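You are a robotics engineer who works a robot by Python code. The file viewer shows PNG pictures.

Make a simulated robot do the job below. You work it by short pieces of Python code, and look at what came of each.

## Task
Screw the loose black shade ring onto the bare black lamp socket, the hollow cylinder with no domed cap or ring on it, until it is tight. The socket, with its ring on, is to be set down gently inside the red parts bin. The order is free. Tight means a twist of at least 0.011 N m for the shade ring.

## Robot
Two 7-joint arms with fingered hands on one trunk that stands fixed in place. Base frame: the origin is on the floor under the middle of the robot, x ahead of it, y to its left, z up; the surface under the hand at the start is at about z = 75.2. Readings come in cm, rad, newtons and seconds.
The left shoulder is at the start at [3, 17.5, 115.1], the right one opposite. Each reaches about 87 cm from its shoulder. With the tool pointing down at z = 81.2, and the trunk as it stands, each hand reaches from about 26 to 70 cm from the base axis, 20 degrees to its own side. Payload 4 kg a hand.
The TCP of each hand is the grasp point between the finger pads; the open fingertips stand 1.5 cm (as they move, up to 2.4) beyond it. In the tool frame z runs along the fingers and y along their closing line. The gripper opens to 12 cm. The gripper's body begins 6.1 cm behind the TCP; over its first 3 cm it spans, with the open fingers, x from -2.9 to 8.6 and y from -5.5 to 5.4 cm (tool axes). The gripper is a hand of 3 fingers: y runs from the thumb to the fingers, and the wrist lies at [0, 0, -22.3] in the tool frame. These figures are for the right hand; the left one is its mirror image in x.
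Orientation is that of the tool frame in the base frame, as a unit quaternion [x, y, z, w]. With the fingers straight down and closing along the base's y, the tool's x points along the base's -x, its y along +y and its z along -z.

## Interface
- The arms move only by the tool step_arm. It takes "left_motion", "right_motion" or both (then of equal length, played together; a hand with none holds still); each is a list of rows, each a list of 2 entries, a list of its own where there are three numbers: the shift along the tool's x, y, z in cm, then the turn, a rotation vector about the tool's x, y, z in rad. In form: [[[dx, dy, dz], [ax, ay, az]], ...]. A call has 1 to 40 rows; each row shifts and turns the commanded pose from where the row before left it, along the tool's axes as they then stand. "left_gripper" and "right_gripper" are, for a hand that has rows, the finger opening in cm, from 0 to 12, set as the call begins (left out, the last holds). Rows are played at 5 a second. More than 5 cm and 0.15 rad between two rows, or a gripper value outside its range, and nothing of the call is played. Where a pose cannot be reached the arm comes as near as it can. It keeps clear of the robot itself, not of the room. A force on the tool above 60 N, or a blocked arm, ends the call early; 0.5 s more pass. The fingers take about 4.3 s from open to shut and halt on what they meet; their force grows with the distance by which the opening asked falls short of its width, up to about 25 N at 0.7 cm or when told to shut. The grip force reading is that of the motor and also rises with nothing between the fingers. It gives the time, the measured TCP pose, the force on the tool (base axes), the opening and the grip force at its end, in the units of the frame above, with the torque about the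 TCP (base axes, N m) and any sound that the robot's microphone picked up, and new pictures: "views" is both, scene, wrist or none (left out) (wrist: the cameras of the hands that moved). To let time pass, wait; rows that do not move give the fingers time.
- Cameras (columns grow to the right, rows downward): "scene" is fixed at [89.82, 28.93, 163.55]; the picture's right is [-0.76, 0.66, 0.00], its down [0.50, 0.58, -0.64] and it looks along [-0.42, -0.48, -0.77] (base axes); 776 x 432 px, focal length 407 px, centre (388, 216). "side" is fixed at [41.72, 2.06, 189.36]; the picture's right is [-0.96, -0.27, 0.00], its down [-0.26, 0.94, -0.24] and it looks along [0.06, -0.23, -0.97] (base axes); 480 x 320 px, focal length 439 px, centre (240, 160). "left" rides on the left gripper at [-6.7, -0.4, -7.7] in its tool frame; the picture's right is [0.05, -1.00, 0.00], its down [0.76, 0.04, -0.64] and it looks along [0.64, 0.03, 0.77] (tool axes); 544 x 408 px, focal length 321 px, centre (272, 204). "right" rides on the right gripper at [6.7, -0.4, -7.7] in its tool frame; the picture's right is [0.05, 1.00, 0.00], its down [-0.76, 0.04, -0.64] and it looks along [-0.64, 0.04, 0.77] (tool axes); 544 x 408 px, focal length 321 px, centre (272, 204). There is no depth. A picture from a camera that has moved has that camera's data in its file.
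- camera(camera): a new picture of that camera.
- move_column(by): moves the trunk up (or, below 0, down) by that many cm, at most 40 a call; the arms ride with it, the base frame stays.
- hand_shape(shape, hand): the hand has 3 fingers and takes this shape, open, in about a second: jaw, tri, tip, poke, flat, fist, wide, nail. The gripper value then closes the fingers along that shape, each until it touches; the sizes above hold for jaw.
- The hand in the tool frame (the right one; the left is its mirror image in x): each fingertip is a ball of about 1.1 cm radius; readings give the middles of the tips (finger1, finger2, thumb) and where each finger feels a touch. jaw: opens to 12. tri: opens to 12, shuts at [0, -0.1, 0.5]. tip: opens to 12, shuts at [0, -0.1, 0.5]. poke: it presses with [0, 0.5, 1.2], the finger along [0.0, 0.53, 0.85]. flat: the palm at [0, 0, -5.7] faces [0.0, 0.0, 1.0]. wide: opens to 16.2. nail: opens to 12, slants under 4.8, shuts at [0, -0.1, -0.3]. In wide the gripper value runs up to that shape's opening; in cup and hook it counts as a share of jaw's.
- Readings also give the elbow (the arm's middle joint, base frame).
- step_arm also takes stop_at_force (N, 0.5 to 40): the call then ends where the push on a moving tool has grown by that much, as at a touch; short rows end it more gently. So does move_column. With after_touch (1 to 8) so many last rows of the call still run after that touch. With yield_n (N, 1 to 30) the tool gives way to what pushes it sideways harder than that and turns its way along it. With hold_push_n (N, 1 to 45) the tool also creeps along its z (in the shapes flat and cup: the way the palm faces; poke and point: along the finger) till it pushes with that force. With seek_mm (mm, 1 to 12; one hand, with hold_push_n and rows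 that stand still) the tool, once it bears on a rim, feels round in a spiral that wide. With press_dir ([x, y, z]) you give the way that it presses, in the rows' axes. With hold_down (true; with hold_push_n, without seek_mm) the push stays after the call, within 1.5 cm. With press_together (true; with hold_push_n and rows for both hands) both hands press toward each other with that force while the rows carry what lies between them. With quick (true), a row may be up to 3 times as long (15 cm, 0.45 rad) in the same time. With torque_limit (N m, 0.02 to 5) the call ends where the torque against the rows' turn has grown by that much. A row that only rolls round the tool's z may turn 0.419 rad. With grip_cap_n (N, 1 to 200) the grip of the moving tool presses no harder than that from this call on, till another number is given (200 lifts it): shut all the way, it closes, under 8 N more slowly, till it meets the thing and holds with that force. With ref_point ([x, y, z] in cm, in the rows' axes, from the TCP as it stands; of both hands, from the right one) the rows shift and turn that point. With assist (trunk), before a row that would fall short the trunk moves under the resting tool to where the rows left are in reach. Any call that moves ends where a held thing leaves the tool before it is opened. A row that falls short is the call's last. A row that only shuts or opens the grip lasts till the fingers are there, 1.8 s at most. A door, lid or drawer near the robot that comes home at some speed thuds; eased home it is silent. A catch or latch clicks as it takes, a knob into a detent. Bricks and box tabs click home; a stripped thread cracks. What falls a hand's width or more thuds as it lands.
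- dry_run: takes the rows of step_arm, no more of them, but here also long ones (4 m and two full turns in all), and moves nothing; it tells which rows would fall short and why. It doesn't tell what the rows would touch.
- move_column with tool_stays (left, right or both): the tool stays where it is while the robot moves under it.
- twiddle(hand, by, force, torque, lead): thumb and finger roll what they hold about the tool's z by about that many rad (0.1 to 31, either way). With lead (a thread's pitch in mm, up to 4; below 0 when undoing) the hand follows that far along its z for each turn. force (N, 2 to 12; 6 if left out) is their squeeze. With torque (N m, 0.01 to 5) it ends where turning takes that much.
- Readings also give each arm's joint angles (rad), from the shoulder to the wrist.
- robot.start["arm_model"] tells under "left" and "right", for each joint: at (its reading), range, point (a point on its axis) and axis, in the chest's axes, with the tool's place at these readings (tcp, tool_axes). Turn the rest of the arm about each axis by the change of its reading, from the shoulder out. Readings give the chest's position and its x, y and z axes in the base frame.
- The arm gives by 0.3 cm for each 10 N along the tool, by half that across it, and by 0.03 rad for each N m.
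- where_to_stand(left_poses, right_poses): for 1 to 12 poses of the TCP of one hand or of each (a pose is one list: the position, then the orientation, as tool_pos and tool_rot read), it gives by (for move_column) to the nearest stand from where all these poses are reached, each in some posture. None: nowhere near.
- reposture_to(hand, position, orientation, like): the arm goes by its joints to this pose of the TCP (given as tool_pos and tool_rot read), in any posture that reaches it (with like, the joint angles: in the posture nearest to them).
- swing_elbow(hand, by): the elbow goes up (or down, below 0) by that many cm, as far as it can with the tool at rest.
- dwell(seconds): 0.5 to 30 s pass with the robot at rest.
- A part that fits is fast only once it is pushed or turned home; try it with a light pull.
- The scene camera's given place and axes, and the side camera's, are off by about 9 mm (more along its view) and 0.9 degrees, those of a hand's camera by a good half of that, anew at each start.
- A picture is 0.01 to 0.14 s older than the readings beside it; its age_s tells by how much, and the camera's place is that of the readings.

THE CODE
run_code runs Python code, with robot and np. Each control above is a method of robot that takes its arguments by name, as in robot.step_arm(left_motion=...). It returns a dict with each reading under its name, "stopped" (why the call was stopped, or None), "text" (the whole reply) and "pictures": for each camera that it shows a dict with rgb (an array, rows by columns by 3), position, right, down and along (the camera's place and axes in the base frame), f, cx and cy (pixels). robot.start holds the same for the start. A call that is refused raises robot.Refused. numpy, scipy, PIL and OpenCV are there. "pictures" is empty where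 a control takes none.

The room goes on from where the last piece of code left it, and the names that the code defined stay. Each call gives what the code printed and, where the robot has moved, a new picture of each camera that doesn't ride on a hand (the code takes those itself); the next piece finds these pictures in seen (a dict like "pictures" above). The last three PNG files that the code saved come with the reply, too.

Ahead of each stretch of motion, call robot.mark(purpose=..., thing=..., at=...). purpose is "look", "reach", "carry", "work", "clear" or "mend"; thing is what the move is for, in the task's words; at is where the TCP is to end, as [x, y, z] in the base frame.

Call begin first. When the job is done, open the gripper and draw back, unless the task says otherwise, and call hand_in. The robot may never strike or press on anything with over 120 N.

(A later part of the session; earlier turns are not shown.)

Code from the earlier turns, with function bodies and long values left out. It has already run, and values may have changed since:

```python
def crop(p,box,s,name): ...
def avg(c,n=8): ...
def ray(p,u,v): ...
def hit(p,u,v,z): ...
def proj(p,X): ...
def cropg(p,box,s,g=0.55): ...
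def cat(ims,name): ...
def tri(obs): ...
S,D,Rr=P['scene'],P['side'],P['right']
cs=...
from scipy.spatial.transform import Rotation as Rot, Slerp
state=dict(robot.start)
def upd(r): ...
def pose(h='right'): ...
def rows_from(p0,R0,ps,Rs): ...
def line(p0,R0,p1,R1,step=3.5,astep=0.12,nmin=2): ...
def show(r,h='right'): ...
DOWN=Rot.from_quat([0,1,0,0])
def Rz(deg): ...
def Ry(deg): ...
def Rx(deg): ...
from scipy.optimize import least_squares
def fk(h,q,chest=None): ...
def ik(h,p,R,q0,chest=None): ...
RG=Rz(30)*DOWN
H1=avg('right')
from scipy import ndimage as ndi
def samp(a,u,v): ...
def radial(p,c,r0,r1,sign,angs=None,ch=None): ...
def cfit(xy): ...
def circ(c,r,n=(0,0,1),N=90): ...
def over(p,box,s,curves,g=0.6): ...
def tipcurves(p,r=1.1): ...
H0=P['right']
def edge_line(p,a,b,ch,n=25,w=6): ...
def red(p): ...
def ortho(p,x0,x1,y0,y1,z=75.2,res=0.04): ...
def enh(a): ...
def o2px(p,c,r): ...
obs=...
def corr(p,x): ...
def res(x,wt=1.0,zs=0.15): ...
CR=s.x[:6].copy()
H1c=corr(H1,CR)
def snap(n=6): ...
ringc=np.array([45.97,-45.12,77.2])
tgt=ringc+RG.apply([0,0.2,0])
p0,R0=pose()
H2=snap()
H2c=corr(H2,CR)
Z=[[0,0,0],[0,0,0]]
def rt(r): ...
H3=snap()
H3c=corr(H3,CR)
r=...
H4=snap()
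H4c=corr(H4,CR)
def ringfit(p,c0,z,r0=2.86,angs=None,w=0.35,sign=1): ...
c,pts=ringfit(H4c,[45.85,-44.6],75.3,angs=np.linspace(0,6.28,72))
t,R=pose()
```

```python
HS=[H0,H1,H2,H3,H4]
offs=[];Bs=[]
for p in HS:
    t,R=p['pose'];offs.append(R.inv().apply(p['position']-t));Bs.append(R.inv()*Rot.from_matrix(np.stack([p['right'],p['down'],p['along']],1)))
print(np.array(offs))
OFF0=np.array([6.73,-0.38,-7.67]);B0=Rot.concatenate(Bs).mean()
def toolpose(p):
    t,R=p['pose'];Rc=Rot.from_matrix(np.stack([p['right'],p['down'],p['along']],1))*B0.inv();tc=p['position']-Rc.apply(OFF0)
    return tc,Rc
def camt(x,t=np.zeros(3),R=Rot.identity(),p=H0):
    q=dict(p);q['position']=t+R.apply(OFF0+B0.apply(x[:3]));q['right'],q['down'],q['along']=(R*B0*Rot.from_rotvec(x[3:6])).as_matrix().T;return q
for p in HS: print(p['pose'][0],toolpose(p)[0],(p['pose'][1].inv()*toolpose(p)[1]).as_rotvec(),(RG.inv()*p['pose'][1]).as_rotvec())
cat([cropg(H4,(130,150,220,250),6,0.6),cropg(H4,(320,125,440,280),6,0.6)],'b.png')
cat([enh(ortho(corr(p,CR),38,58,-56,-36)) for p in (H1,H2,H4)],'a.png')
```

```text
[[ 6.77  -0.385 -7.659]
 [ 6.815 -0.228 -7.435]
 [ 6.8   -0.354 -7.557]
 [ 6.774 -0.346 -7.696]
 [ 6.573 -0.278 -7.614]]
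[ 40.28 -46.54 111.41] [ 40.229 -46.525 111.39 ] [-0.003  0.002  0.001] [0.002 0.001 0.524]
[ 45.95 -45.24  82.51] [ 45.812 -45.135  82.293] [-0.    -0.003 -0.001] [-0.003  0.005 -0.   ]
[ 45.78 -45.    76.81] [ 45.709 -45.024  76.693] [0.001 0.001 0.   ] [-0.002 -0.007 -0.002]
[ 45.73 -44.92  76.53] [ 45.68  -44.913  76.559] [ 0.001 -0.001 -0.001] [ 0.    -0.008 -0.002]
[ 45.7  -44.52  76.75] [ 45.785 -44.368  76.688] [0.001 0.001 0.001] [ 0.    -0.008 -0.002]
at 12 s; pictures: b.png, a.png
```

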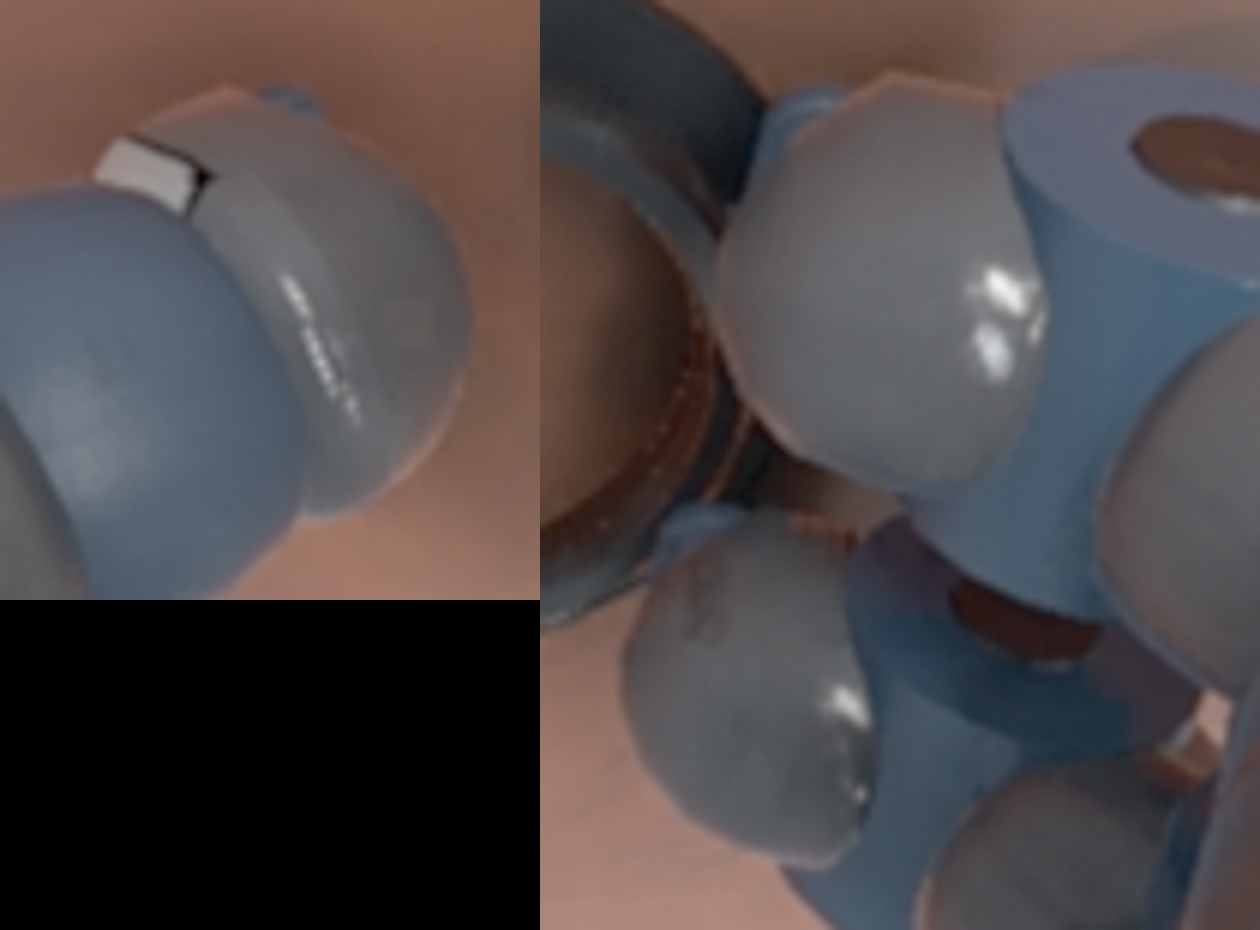

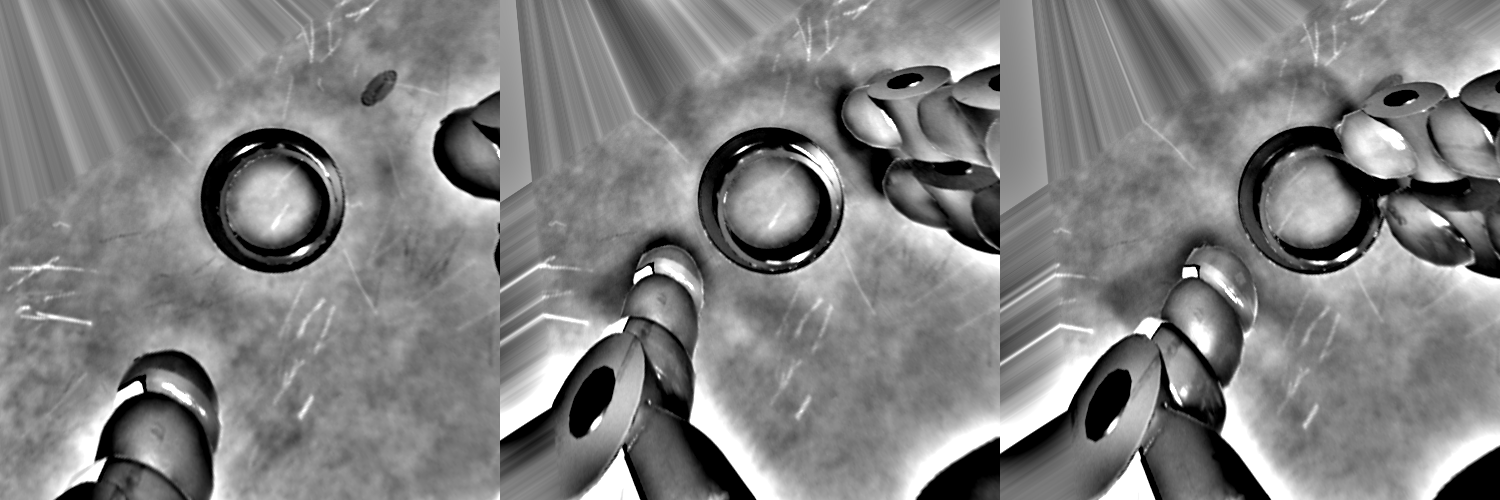

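```python
def o2(p,c,r): return proj(corr(p,CR_old),[38+r*0.04,-56+c*0.04,75.2])
CR_old=CR.copy()
obs2=list(obs)
obs2+=[(2,H2,*o2(H2,588-500,323)),(2,H4,*o2(H4,1092-1000,331)),(3,H2,*o2(H2,809-500,397)),(3,H4,*o2(H4,1314-1000,406)),(4,H2,*o2(H2,799-500,416)),(4,H4,*o2(H4,1304-1000,426)),(9,H2,*o2(H2,545-500,265)),(8,H2,*o2(H2,771-500,201))]
obs2+=[(10,H1,*o2(H1,312,58)),(10,H2,*o2(H2,811-500,58)),(10,H4,*o2(H4,1318-1000,62))]
sil=[(H1,0,0,[(350+(x-720)/6,120+y/6) for x,y in [(1020,98),(960,145),(917,205),(904,270),(922,340),(975,402)]]),
     (H1,1,0,[(350+(x-720)/6,120+y/6) for x,y in [(870,505),(815,555),(783,620),(790,690),(835,755)]]),
     (H4,0,1,[(320+(x-540)/6,125+y/6) for x,y in [(830,110),(770,160),(725,235),(720,310),(750,390),(800,450),(880,487)]]),
     (H4,1,1,[(320+(x-540)/6,125+y/6) for x,y in [(720,528),(660,575),(625,650),(630,720),(670,790),(730,840)]]),
     (H4,2,2,[(130+x/6,150+y/6) for x,y in [(330,122),(400,165),(455,240),(471,320),(450,410),(390,482)]]),
     (H1,2,3,[(80+x/6,140+y/6) for x,y in [(400,90),(470,118),(530,160),(570,220),(587,295)]])]
def res(x,full=False):
    c=x[:6];z=x[6];rf,rth,Lf,Lt=x[7:11];dp=x[11:35].reshape(4,6);X=x[35:].reshape(-1,2);r=[]
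    cams={}
    for j,p in enumerate((H0,H1,H2,H4)):
        cams[id(p)]=camt(c,p['pose'][0]+dp[j,:3],p['pose'][1]*Rot.from_rotvec(dp[j,3:]))
    for i,p,u,v in obs2:
        r+=list((proj(cams[id(p)],[*X[i],z+(0.1 if i==8 else 0)])-[u,v])/(0.5 if p is H0 else 1.0))
    q=camt(c)
    dirs=[Lf*np.array([0,-np.sin(.5),np.cos(.5)]),Lf*np.array([0,-np.sin(1.0),np.cos(1.0)]),Lt*np.array([0,np.sin(.8),np.cos(.8)]),Lt*np.array([0,np.sin(.3),np.cos(.3)])]
    for p,k,j,pts in sil:
        T=p['tips'][k]+dirs[j]
        for u,v in pts: r.append((np.linalg.norm(np.cross(T-q['position'],ray(q,u,v)))-(rth if k==2 else rf))/0.07)
    return np.r_[r,c[:3]/[0.5,0.5,0.8],c[3:]/0.009,(z-75.2)/0.05,(rf-1.1)/0.1,(rth-1.15)/0.1,Lf/0.2,Lt/0.2,(dp/[.05,.05,.05,.002,.002,.002]).ravel()]
X0=np.array([hit(H1c,u,v,75.2)[:2] for i,p,u,v in obs2 if p is H1])
s=least_squares(res,np.r_[CR_old,75.2,1.1,1.1,0,0,np.zeros(24),X0.ravel()]);print(s.x[:11],s.cost,len(s.fun));print(np.sqrt(np.diag(np.linalg.inv(s.jac.T@s.jac)))[:11])
CR=s.x[:6].copy();print(camt(CR)['position'],camt(CR)['along'])
def W(p): return camt(CR,*p['pose'],p=p)
def T_(p): return camt(CR,p=p)
H4c=W(H4)
c=[45.8,-43.7,2.86]
for w in (0.6,0.3): c,pts=ringfit(H4c,c[:2],75.3,angs=np.radians(np.arange(150,400,4)),w=w);print(c)
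t,R=pose();print('ring in tool',R.inv().apply([c[0],c[1],75.2]-t))
over(H4c,(100,60,460,300),3,tipcurves(H4c)+[(circ([c[0],c[1],75.3],c[2]),'lime'),(circ([c[0],c[1],75.8],1.97),'red'),(circ([c[0],c[1],75.8],2.25),'cyan')]).save('a.png')
```

```text
[-0.267  0.434 -1.169  0.003  0.014  0.005 75.183  1.066  1.172 -0.086
  0.021] 12.033546598162578 132
[0.094 0.041 0.084 0.003 0.004 0.005 0.047 0.042 0.058 0.072 0.098]
[ 7.136 -0.67  -8.844] [-0.64   0.049  0.767]
[ 45.58  -43.579   2.891]
[ 45.582 -43.571   2.897]
ring in tool [-0.362  0.88   1.553]
at 12 s; pictures: a.png
```

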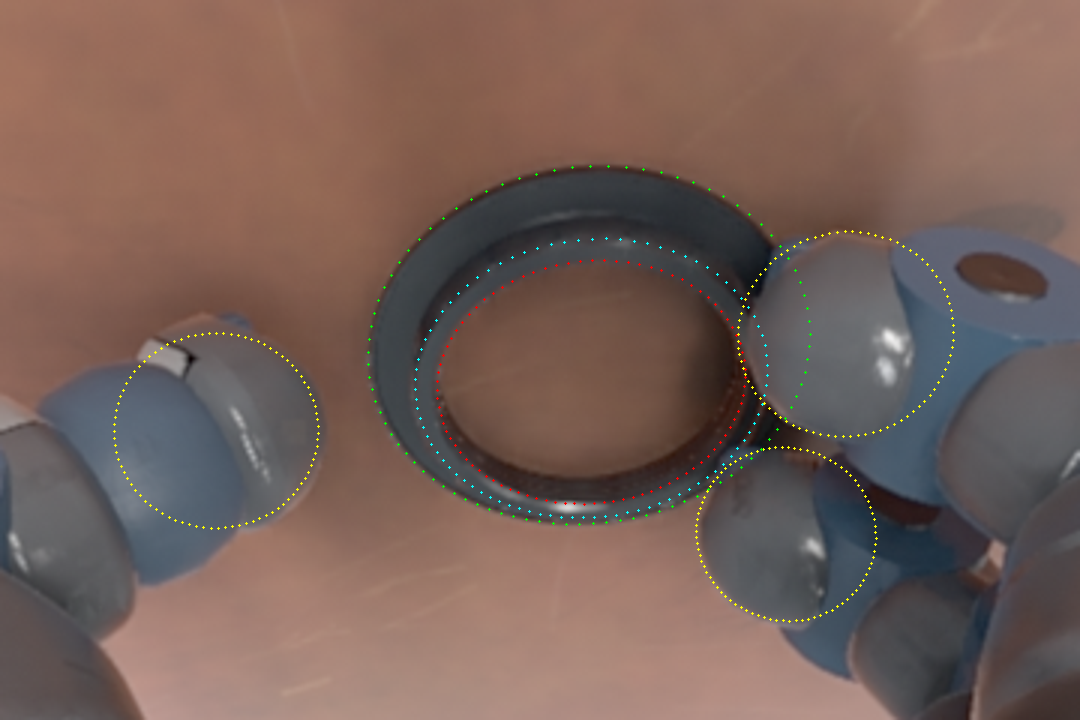

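```python
q=T_(H4)
def hitx(q,u,v,x):
    d=ray(q,u,v);return q['position']+d*(x-q['position'][0])/d[0]
for nm,uv,xs in [('thumb',(130+292/6,150+90/6),(0.5,0.7)),('f1',(320+(810-540)/6,125+88/6),(2.0,2.2)),('f1side',(320+(762-540)/6,125+125/6),(2.0,2.2)),('f2',(320+(690-540)/6,125+505/6),(-1,-0.8)),('f2side',(320+(660-540)/6,125+535/6),(-1,-0.8)),('f1corner',(320+(890-540)/6,125+73/6),(2.2,2.4)),('thcorner',(130+228/6,150+86/6),(0.7,0.9))]:
    print(nm,[hitx(q,*uv,x) for x in xs])
cat([cropg(H3,(170,150,260,250),6,0.6),cropg(H3,(250,125,380,280),6,0.6)],'b.png')
print(ringfit(W(H3),[45.8,-44.5],75.3,angs=np.radians(np.arange(170,290,4)),w=0.5)[0])
```

```text
thumb [array([ 0.5  , -3.563,  1.144]), array([ 0.7  , -3.476,  0.843])]
f1 [array([2.   , 2.953, 0.924]), array([2.2  , 2.812, 0.544])]
f1side [array([2.   , 2.576, 0.471]), array([2.2  , 2.449, 0.108])]
f2 [array([-1.   ,  2.854,  0.758]), array([-0.8  ,  2.767,  0.522])]
f2side [array([-1.   ,  2.597,  0.446]), array([-0.8  ,  2.517,  0.218])]
f1corner [array([2.2  , 3.317, 0.764]), array([2.4  , 3.156, 0.375])]
thcorner [array([ 0.7  , -3.853,  0.856]), array([ 0.9  , -3.754,  0.555])]
[ 45.603 -44.554   2.795]
at 12 s; pictures: b.png
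```

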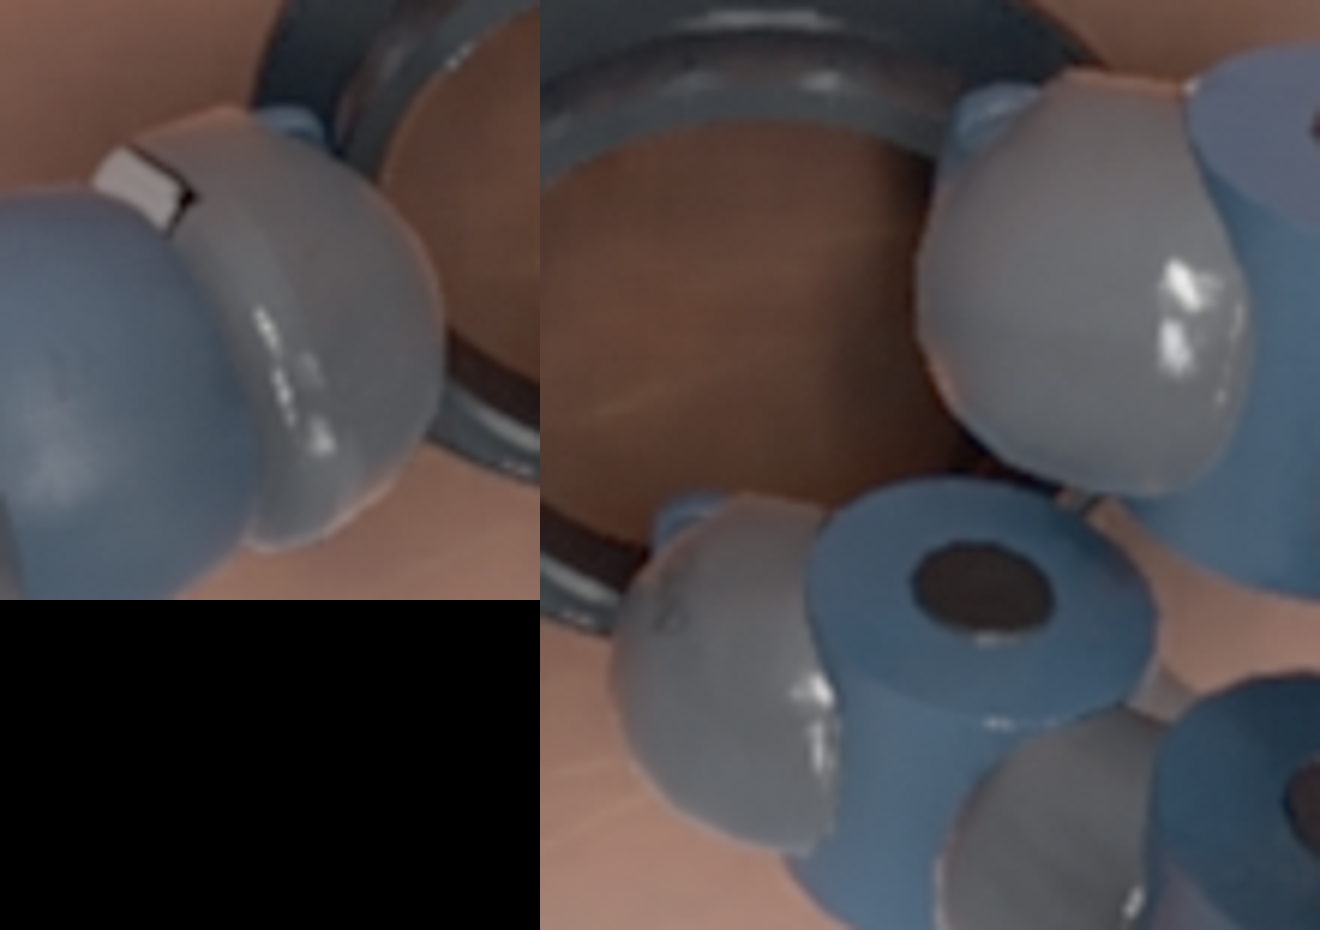

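```python
robot.mark(purpose='mend',thing='loose black shade ring',at=[45.5,-43.4,76.2])
r=upd(robot.step_arm(right_motion=[[[-0.12,0.40,0],[0.003,0.002,0]],[[-0.14,0.42,0],[0.003,0.002,0]],[[-0.1,0.26,0.1],[0.002,0.002,0]]],right_gripper=3.75));rt(r)
H5=snap();H5c=W(H5)
c=[45.58,-43.57,2.89]
for w in (0.5,0.3): c,pts=ringfit(H5c,c[:2],75.3,angs=np.radians(np.r_[np.arange(160,290,4),np.arange(350,400,4)]),w=w);print(c)
t,R=pose();print('ring in tool',R.inv().apply([c[0],c[1],75.2]-t))
over(H5c,(100,60,460,300),3,tipcurves(H5c)+[(circ([c[0],c[1],75.3],c[2]),'lime'),(circ([c[0],c[1],75.8],1.97),'red'),(circ([c[0],c[1],75.8],2.25),'cyan')]).save('a.png')
```

```text
t: 12.8
right_tool_pos: [45.43, -43.59, 76.65]
right_tool_rot: [-0.26, 0.966, -0.004, 0.003]
right_wrist_force: [-0.3, -0.1, -0.1]
right_ft_torque: [0.01, -0.04, -0.01]
right_grip_width: 3.95
right_grasp_force: 0.0
right_shape: nail
right_fingertips: [[1.59, 3.05, -0.36], [-1.52, 3.1, -0.34], [-0.07, -3.09, -0.45]]
right_joint angles: [0.578, 0.984, -0.054, 1.485, -0.511, 0.515, -2.272]
right_elbow: [27.63, -38.37, 124.18]
right joints allow a turn about the tool's z of: [6.283, -1.047]
[ 45.544 -43.732   2.884]
[ 45.542 -43.73    2.885]
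ring in tool [-0.021 -0.164  1.452]
at 13 s; pictures: scene, side, a.png
```

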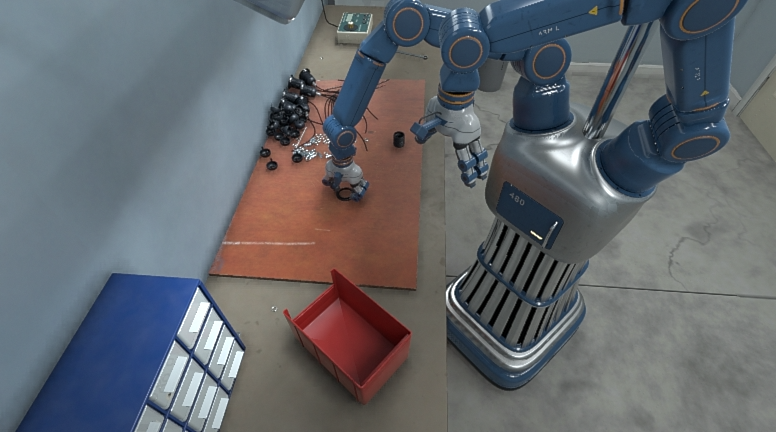

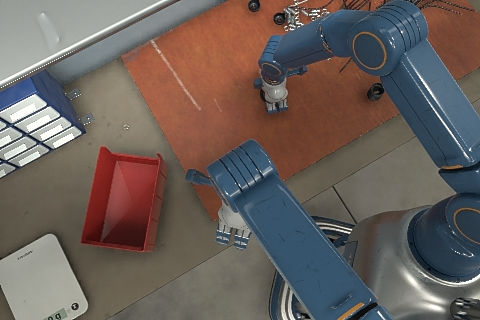

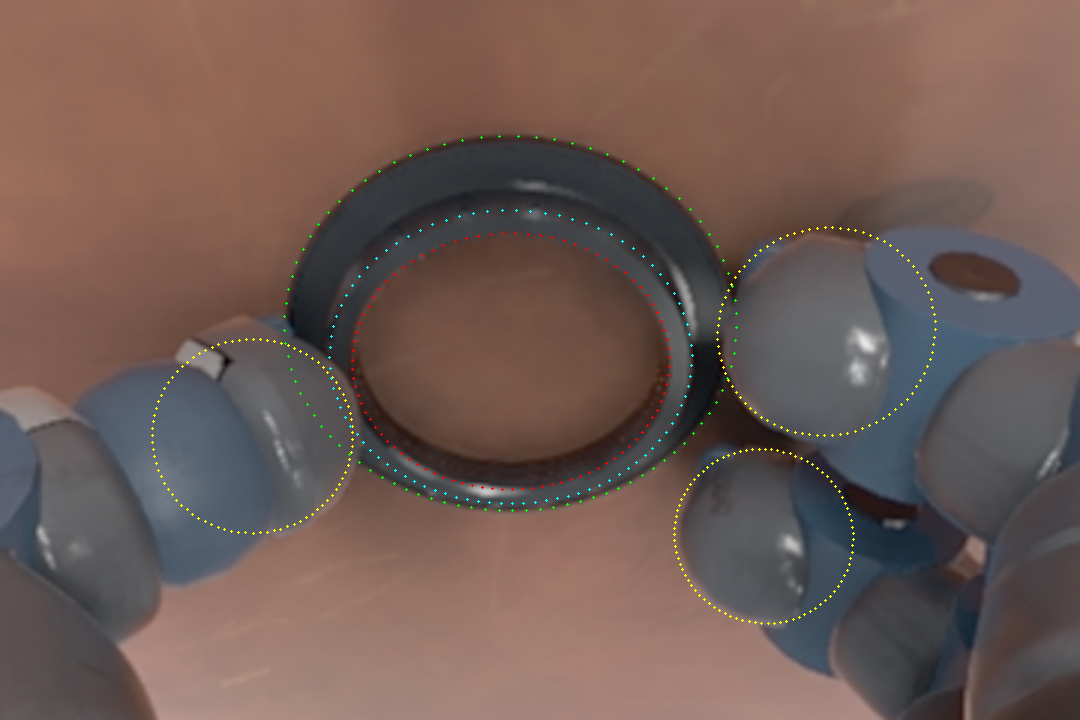

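```python
r=upd(robot.step_arm(right_motion=[[[0,0,0.25],[0,0,0]]]+[Z]*7,right_gripper=3.45,hold_push_n=3));rt(r)
def look_ring(c0,name='a.png',z=75.3):
    H=snap();Hc=W(H);c=c0
    for w in (0.5,0.3): c,pts=ringfit(Hc,c[:2],z,angs=np.radians(np.r_[np.arange(160,290,4),np.arange(350,400,4)]),w=w)
    t,R=pose();print(c,'ring in tool',R.inv().apply([c[0],c[1],z-0.1]-t))
    over(Hc,(100,60,460,300),3,[(circ([c[0],c[1],z],c[2]),'lime'),(circ([c[0],c[1],z+0.5],1.97),'red')]).save(name)
    return H,c
H6,c=look_ring(c)
```

```text
t: 14.6
right_tool_pos: [45.51, -43.52, 76.34]
right_tool_rot: [-0.259, 0.966, -0.006, 0.002]
right_wrist_force: [0.3, 0.4, 2.2]
right_mean force: [0.04, -0.11, 3.15]
right_ft_torque: [-0.02, 0.02, 0.01]
right_grip_width: 3.43
right_grasp_force: 0.1
right_shape: nail
right_fingertips: [[1.51, 2.82, -0.32], [-1.52, 2.82, -0.28], [-0.02, -3.01, -0.36]]
right_touch: [-, -, [0.14, -2.36, 0.51]]
right_joint angles: [0.578, 0.993, -0.056, 1.478, -0.515, 0.511, -2.269]
right_elbow: [27.96, -38.06, 123.54]
right joints allow a turn about the tool's z of: [6.283, -1.047]
[ 45.449 -43.583   2.871] ring in tool [ 0.085 -0.01   1.14 ]
at 15 s; pictures: scene, side, a.png
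```

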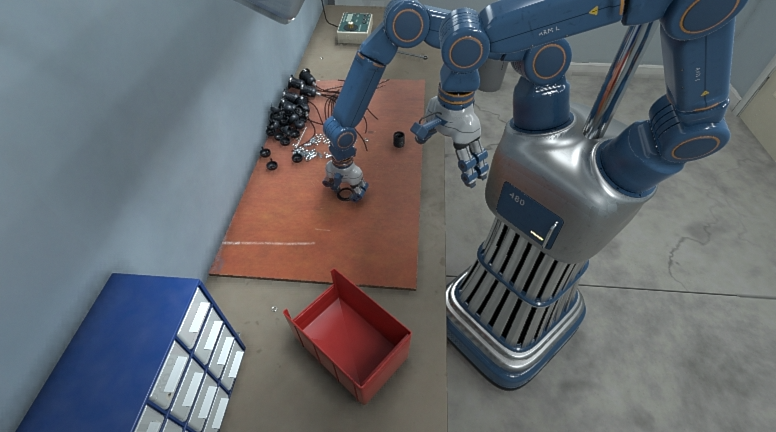

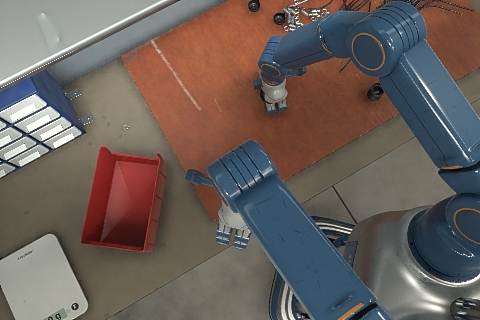

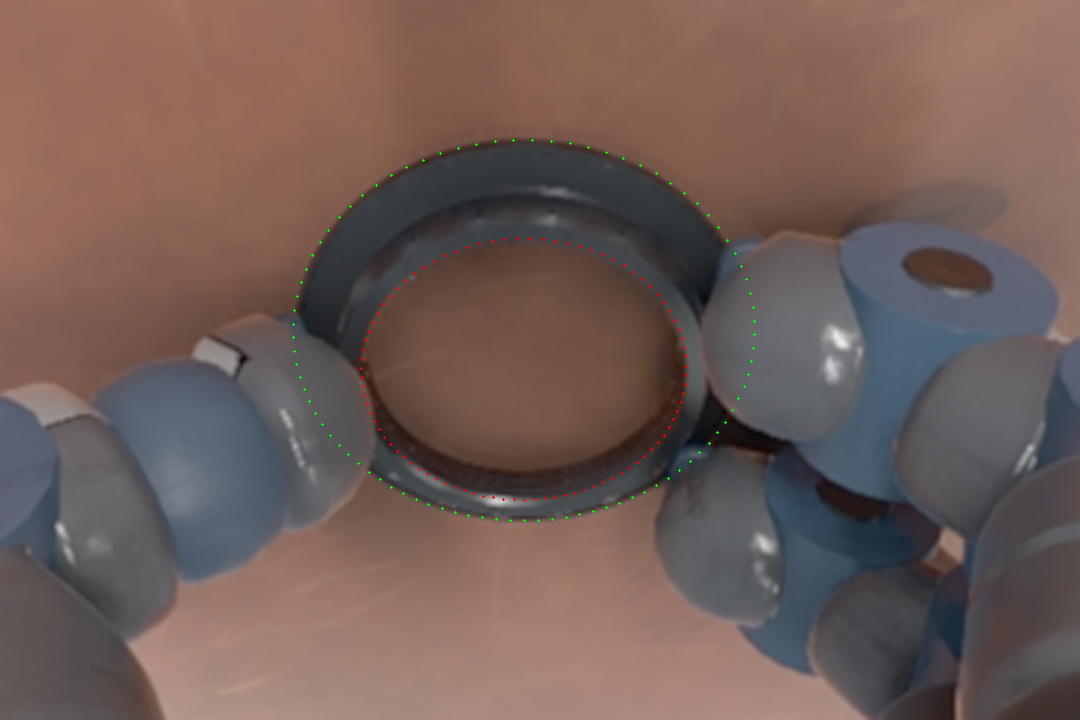

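```python
robot.mark(purpose='reach',thing='loose black shade ring',at=[45.5,-43.5,76.3])
r=upd(robot.step_arm(right_motion=[Z]*4,right_gripper=0,grip_cap_n=5,hold_push_n=3));rt(r)
H7,c=look_ring(c)
```

```text
t: 15.9
right_tool_pos: [45.46, -43.5, 76.3]
right_tool_rot: [-0.259, 0.966, -0.006, 0.003]
right_wrist_force: [0.4, -0.2, 2.5]
right_mean force: [0.87, 0.17, 2.71]
right_ft_torque: [-0.04, -0.05, 0.0]
right_grip_width: 3.26
right_grasp_force: 5.2
right_shape: nail
right_fingertips: [[1.56, 2.68, -0.23], [-1.62, 2.56, -0.25], [-0.05, -2.8, -0.54]]
right_touch: [[0.97, 2.01, 0.77], [-0.92, 1.85, 0.64], [0.1, -2.45, 0.31]]
right_joint angles: [0.578, 0.993, -0.056, 1.48, -0.515, 0.51, -2.269]
right_elbow: [27.96, -38.06, 123.54]
right joints allow a turn about the tool's z of: [6.283, -1.047]
[ 45.437 -43.599   2.872] ring in tool [ 0.072 -0.06   1.101]
at 16 s; pictures: scene, side, a.png
```

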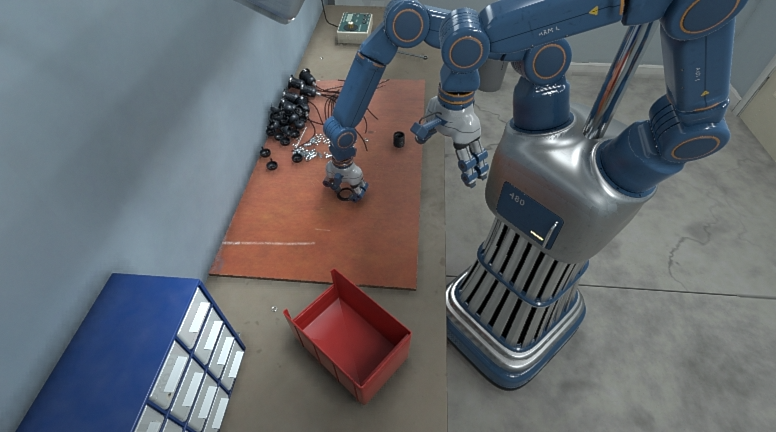

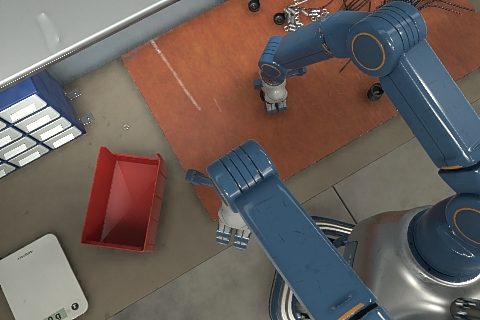

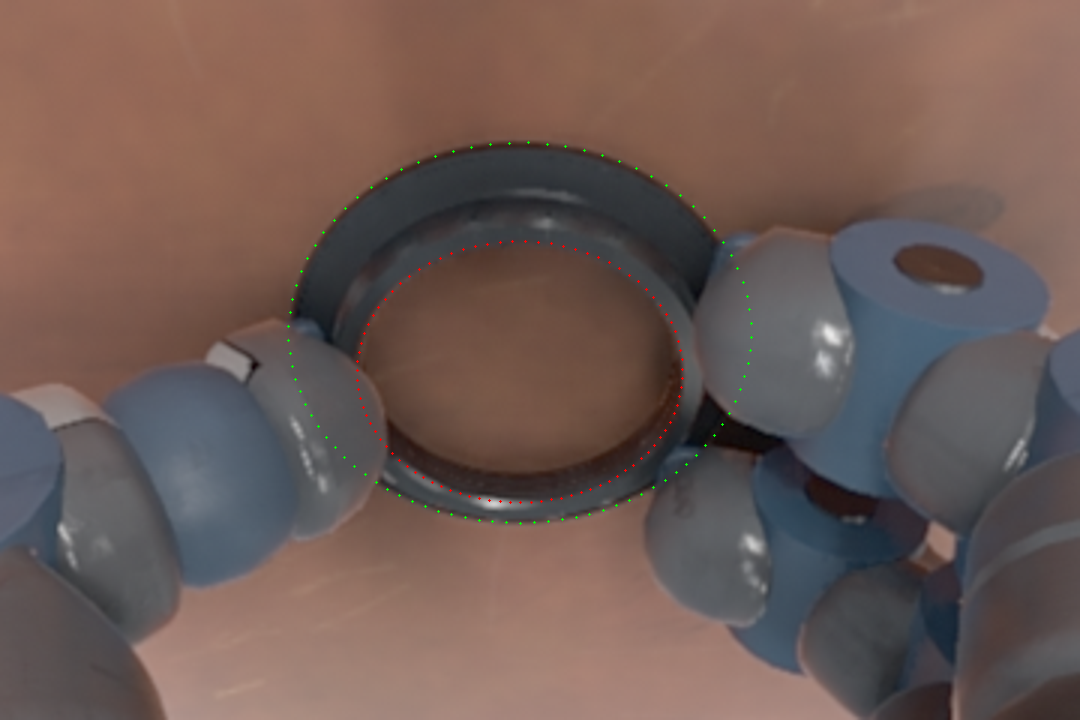

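```python
robot.mark(purpose='carry',thing='loose black shade ring',at=[18.0,-50.5,86.0])
r=upd(robot.step_arm(right_motion=[[[0,0,-0.3],[0,0,0]],[[0,0,-0.6],[0,0,0]],[[0,0,-0.7],[0,0,0]]]));rt(r)
H8,c=look_ring(c,z=75.3+1.45)
```

```text
t: 16.9
right_tool_pos: [45.47, -43.44, 77.83]
right_tool_rot: [-0.259, 0.966, -0.006, 0.003]
right_wrist_force: [-0.4, -0.1, 0.1]
right_ft_torque: [0.0, -0.03, 0.02]
right_grip_width: 3.2
right_grasp_force: 5.4
right_shape: nail
right_fingertips: [[1.67, 2.71, -0.27], [-1.62, 2.56, -0.25], [-0.05, -2.8, -0.54]]
right_touch: [[0.94, 1.95, 0.67], [-0.94, 1.84, 0.74], [0.18, -2.4, 0.72]]
right_joint angles: [0.574, 0.956, -0.049, 1.501, -0.513, 0.529, -2.271]
right_elbow: [27.48, -37.97, 124.81]
right joints allow a turn about the tool's z of: [6.283, -1.047]
[ 45.497 -43.602   2.868] ring in tool [ 0.061 -0.139  1.182]
at 17 s; pictures: scene, side, a.png
```

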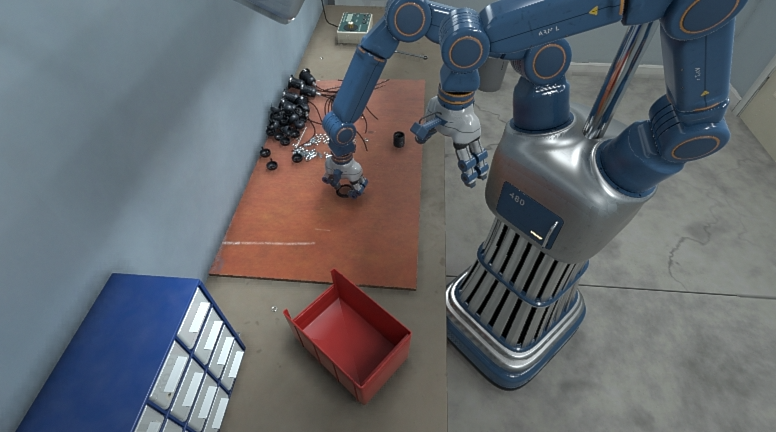

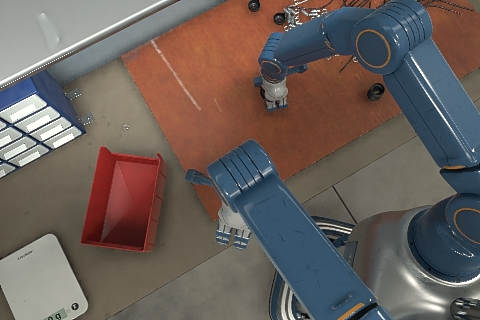

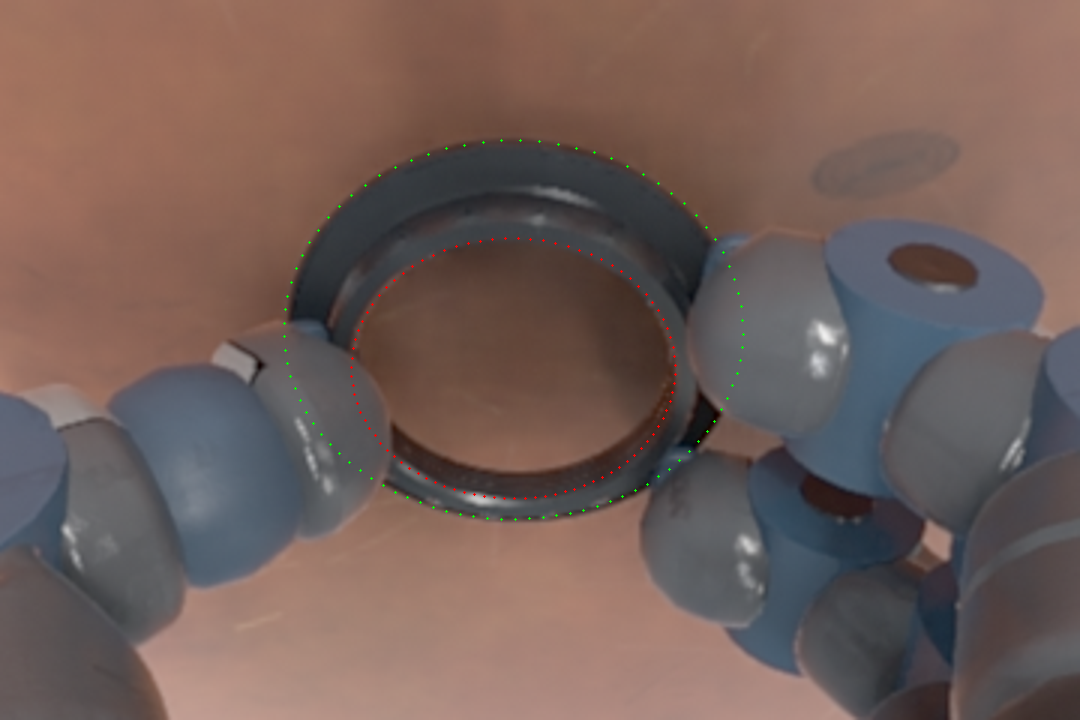

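```python
H0c=W(H0)
known=[((278.4,60.2),75.4,(342.25,192.2),(270.1,89.4)),((270,268),75.2,(209.5,274),(122,59)),((533,117),75.2,(416,288),None),((332.5,172.5),75.2,(314,243.5),(199.5,109.5)),((115,128),76.2,(272,165.3),(254,5)),((117.5,73.5),76.2,(297,158),(280.5,18))]
free=[((384+303/20,124+218/20),(360+355/20,77+255/20)),((384+303/20,124+405/20),(360+275/20,77+347/20))]+[((270+a[0]/5,260+a[1]/5),(70+(b[0]-750)/6,135+b[1]/6)) for a,b in cs]
def resF(x):
    a,b=corr(S,x[:6]),corr(D,x[6:12]);X=x[12:].reshape(-1,3);r=[]
    for h,z,us,ud in known:
        Y=hit(H0c,*h,z);r+=list((proj(a,Y)-us)/0.8)
        if ud: r+=list((proj(b,Y)-ud)/0.8)
    for Y,(us,ud) in zip(X,free): r+=list((proj(a,Y)-us)/0.7)+list((proj(b,Y)-ud)/0.7)
    sg=np.array([.9,.9,1.8,.016,.016,.016])
    return np.r_[r,x[:6]/sg,x[6:12]/sg,(X[1,2]-75.2)/0.1,(X[0,:2]-X[1,:2])/0.05]
s=least_squares(resF,np.r_[np.zeros(12),np.array([tri([(S,*a),(D,*b)])[0] for a,b in free]).ravel()])
CS,CD=s.x[:6],s.x[6:12];XF=s.x[12:].reshape(-1,3);print(s.cost,CS,CD);print(XF)
def bez(P_,R0,R1,step=3.5,astep=0.12):
    from math import comb
    P_=np.array(P_,float);k=len(P_)-1;u=np.linspace(0,1,400)
    C=sum(comb(k,i)*np.outer((1-u)**(k-i)*u**i,P_[i]) for i in range(k+1));L=np.r_[0,np.cumsum(np.linalg.norm(np.diff(C,axis=0),axis=1))]
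    rv=(R0.inv()*R1).as_rotvec();n=max(2,int(np.ceil(1.5*max(L[-1]/step,np.linalg.norm(rv)/astep))))
    t=np.arange(1,n+1)/n;s_=3*t**2-2*t**3
    ps=[np.array([np.interp(x*L[-1],L,C[:,j]) for j in range(3)]) for x in s_]
    return rows_from(P_[0],R0,ps,[R0*Rot.from_rotvec(rv*x) for x in s_])
sock=XF[0].copy()
p0,R0=pose();RS=Rz(35)*DOWN*Rot.from_rotvec([0.02,0,0])
hov=np.array([sock[0],sock[1],88.5])
rows=bez([p0,p0+[-2,0,9],hov+[8,2,0.5],hov],R0,RS)
d=robot.dry_run(right_motion=rows)['text'];print(d)
if d.startswith('every') and np.linalg.norm(sock[:2]-[17.9,-51.5])<1.5:
    robot.mark(purpose='carry',thing='loose black shade ring',at=[float(sock[0]),float(sock[1]),81.0])
    r=upd(robot.step_arm(right_motion=rows));rt(r)
    H9=snap();cropg(H9,(100,0,460,300),3,0.55).save('a.png')
```

```text
17.71558604495826 [-0.229 -0.291 -1.581  0.008 -0.01  -0.   ] [ 0.242  0.115  0.104 -0.009 -0.003  0.015]
[[ 17.845 -50.675  79.013]
 [ 17.846 -50.678  75.203]
 [ 67.421 -17.433  86.553]
 [ 81.25  -15.747  86.502]
 [ 78.67    7.159  86.541]
 [ 64.215   5.256  86.424]
 [ 68.452 -16.01   76.947]
 [ 79.715 -14.522  77.083]]
every row is in reach
right fingertips at the last pose, as now bent (base frame): [[15.0, -49.4, 88.9], [17.7, -47.6, 88.9], [19.4, -53.0, 89.2]]
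t: 20.0
right_tool_pos: [17.77, -50.7, 88.72]
right_tool_rot: [-0.301, 0.954, -0.007, 0.002]
right_wrist_force: [0.5, -1.0, -0.3]
right_ft_torque: [0.01, -0.03, 0.0]
right_grip_width: 3.2
right_grasp_force: 4.9
right_shape: nail
right_fingertips: [[1.67, 2.71, -0.27], [-1.62, 2.56, -0.25], [0.03, -2.7, -0.53]]
right_touch: [[0.92, 1.94, 0.77], [-0.84, 1.78, 0.77], [0.09, -2.51, 0.84]]
right_joint angles: [1.274, 0.346, 0.147, 2.169, -0.585, 0.349, -2.801]
right_elbow: [7.9, -40.69, 138.45]
right joints allow a turn about the tool's z of: [6.283, -0.698]
at 20 s; pictures: scene, side, a.png
```

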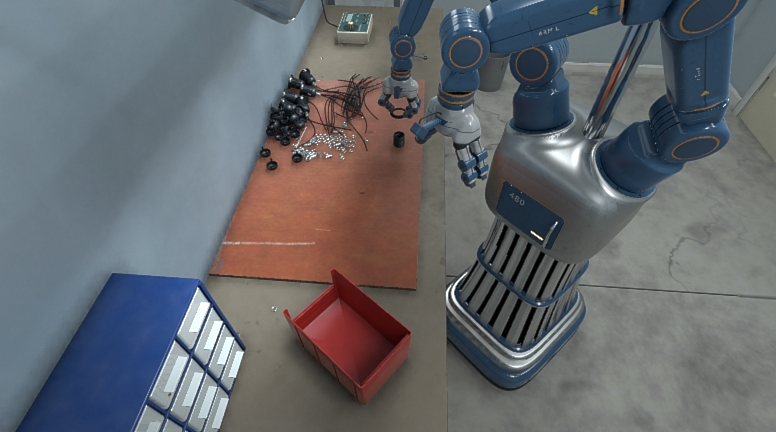

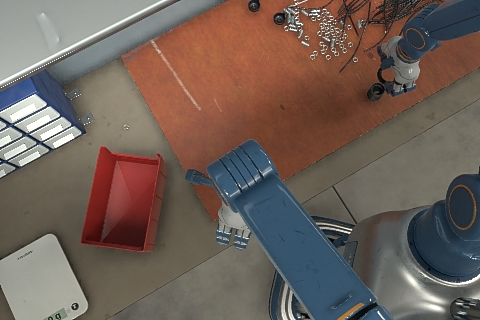

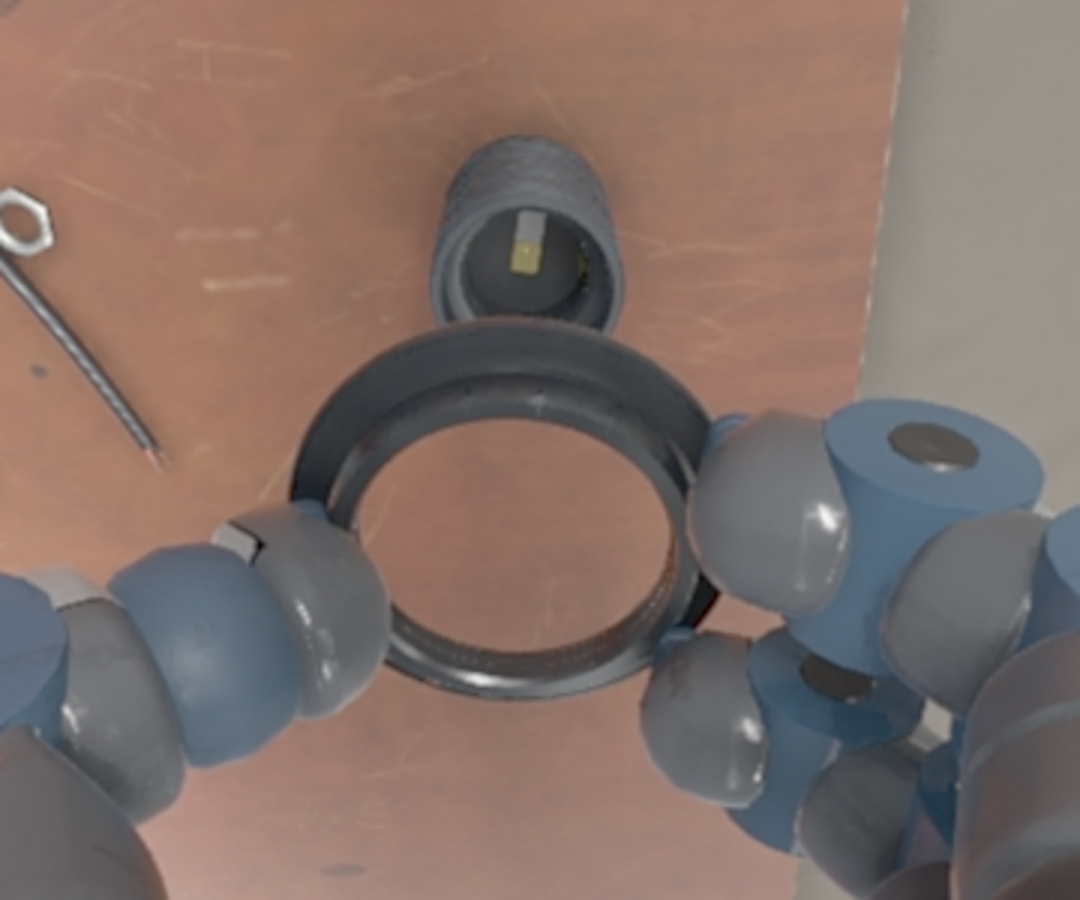

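```python
def edge3(p,c,n,r0,angs,sign,w=0.2,ref=np.array([1.,0,0]),ch=None):
    ch=p['fl'][...,0]**0.8 if ch is None else ch
    n=np.array(n,float)/np.linalg.norm(n);a=ref-n*(ref@n);a/=np.linalg.norm(a);b=np.cross(n,a);o=[]
    for t in np.radians(angs):
        rr=np.arange(r0-w,r0+w,0.002);X=np.array(c)+np.outer(rr,a*np.cos(t)+b*np.sin(t));uv=proj(p,X)
        g=sign*ndi.gaussian_filter1d(samp(ch,uv[:,0],uv[:,1]),12,order=1);o.append(uv[np.argmax(g)])
    return np.array(o)
def rad_on(p,uv,c,n):
    d=np.array([ray(p,*x) for x in uv]);X=p['position']+d*(((c-p['position'])@n)/(d@n))[:,None];return np.linalg.norm(X-c,axis=1)
def nrm(a,b): v=np.array([a,b,1.]);return v/np.linalg.norm(v)
# ring arcs in tool frame: (height above ring bottom, nominal radius, angles, sign)
ARC=[(0.03,2.88,np.arange(-66,45,3),1),(0.12,2.88,np.arange(140,222,3),1),(0.6,1.97,np.arange(-70,71,4),-1),(0.0,1.97,np.arange(115,235,4),-1)]
def ring_edges(H,c,n,w=0.2):
    q=T_(H);lum=H['fl'].mean(2);return [edge3(q,c-n*h,n,r,an,sg,w,ch=lum) for h,r,an,sg in ARC]
def ring_pose(H,c,n,RAD,verbose=True):
    q=T_(H)
    for w in (0.2,0.1):
        E=ring_edges(H,c,n,w)
        f=lambda x:np.concatenate([rad_on(q,e,x[:3]-nrm(*x[3:])*a[0],nrm(*x[3:]))-rr for e,a,rr in zip(E,ARC,RAD)])
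        s=least_squares(f,np.r_[c,n[:2]],loss='cauchy',f_scale=0.01);c,n=s.x[:3],nrm(*s.x[3:])
    if verbose: print('ring c',c,'n',n,'med res',np.median(np.abs(s.fun)).round(4))
    return c,n
for H,c0 in ((H2,[0.1,-0.3,1.6]),(H5,[0,-0.16,1.45]),(H6,[0.08,0,1.14]),(H7,[0.07,-0.06,1.1])):
    n=H['pose'][1].inv().apply([0,0,-1]);c0=np.array(c0);E=ring_edges(H,c0,n,0.25);q=T_(H)
    f=lambda x:np.concatenate([rad_on(q,e,np.r_[x[:2],c0[2]]-n*a[0],n)-rr for e,a,rr in zip(E,ARC,[x[2],x[2],x[3],x[4]])])
    s=least_squares(f,[c0[0],c0[1],2.88,1.97,1.97],loss='cauchy',f_scale=0.01);print(s.x,n)
RAD=[s.x[2],s.x[2],s.x[3],s.x[4]]
for H in (H6,H7,H8,H9): rc,rn=ring_pose(H,np.array([0.06,-0.1,1.15]),nrm(0,0.02),RAD)
H9c=W(H9)
cropg(H9,(230,35,320,125),10,0.5).save('b.png')
```

```text
[ 0.001 -0.038  2.859  2.183  1.983] [ 0.007 -0.002  1.   ]
[-0.021 -0.173  2.867  1.998  1.993] [0.004 0.009 1.   ]
[ 0.083 -0.021  2.853  1.979  1.983] [0.001 0.013 1.   ]
[ 0.071 -0.073  2.854  1.974  1.982] [0.003 0.013 1.   ]
ring c [ 0.056 -0.022  1.187] n [-0.007  0.018  1.   ] med res 0.0057
ring c [ 0.061 -0.074  1.116] n [0.    0.016 1.   ] med res 0.0061
ring c [ 0.022 -0.133  1.229] n [-0.018  0.051  0.999] med res 0.0072
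ring c [ 0.047 -0.135  1.171] n [-0.001  0.049  0.999] med res 0.0058
at 20 s; pictures: b.png
```

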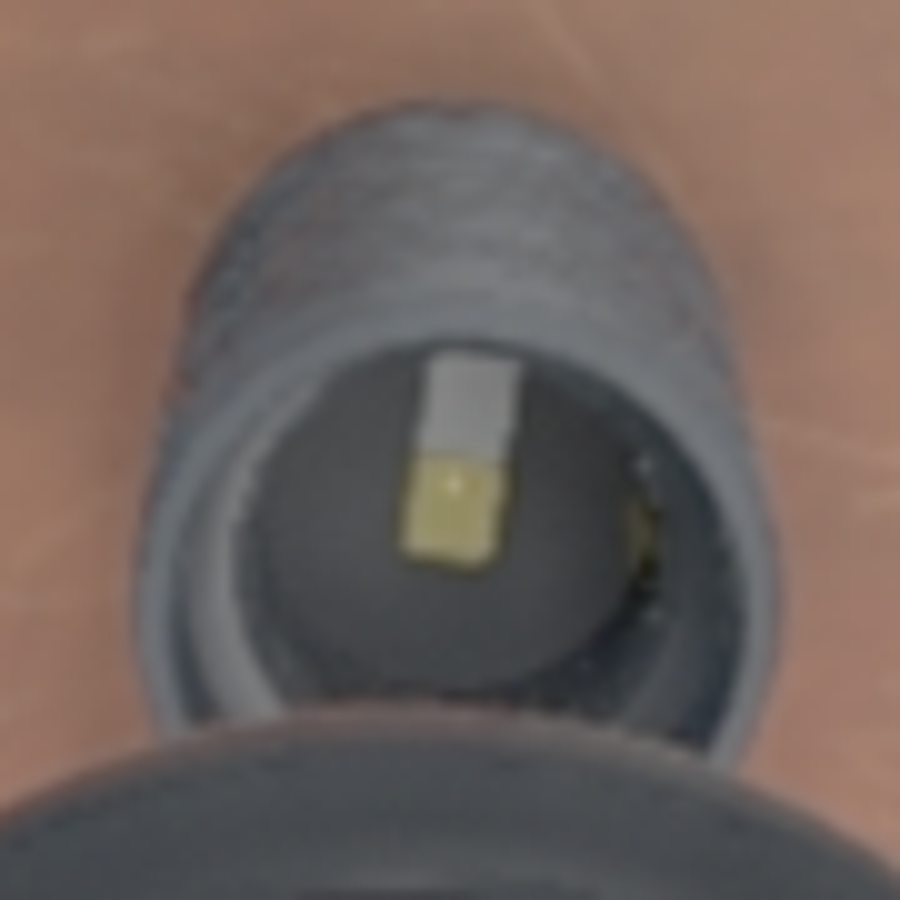

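```python
def px(l,box,s): return np.array(l,float)/s+box[:2]
bx=np.array([230,35,320,125])
bot=px([(250,195),(290,155),(350,118),(410,102),(470,98),(540,112),(600,142),(660,198)],bx,10)
topo=px([(136,600),(136,640),(146,690),(163,735),(779,590),(779,640),(768,700),(742,755)],bx,10)
topi=px([(460,336),(540,347),(620,385),(690,455),(730,530),(746,620),(735,700),(380,345),(300,380),(220,460),(172,600),(180,680)],bx,10)
up=np.array([0,0,1.])
f=lambda x:np.r_[rad_on(H9c,bot,np.array([x[0],x[1],75.25]),up)-x[3],rad_on(H9c,topo,x[:3],up)-x[3],rad_on(H9c,topi,x[:3],up)-x[4]]
s=least_squares(f,[17.8,-50.7,79,1.95,1.7]);print(s.x,s.fun.round(2));sk=s.x
over(H9c,tuple(bx),10,[(circ([sk[0],sk[1],75.25],sk[3]),'lime'),(circ(sk[:3],sk[3]),'red'),(circ(sk[:3],sk[4]),'yellow')],0.5).save('b.png')
S2=avg('scene');cropg(S2,(260,60,330,150),12,0.5).save('a.png')
```

```text
[ 17.748 -50.601  79.404   1.855   1.658] [-0.01 -0.    0.01  0.    0.01  0.   -0.   -0.01  0.01  0.01 -0.   -0.01
  0.    0.01  0.01 -0.01 -0.   -0.   -0.01 -0.02 -0.01  0.01  0.02  0.01
  0.01  0.   -0.   -0.01]
at 20 s; pictures: b.png, a.png
```

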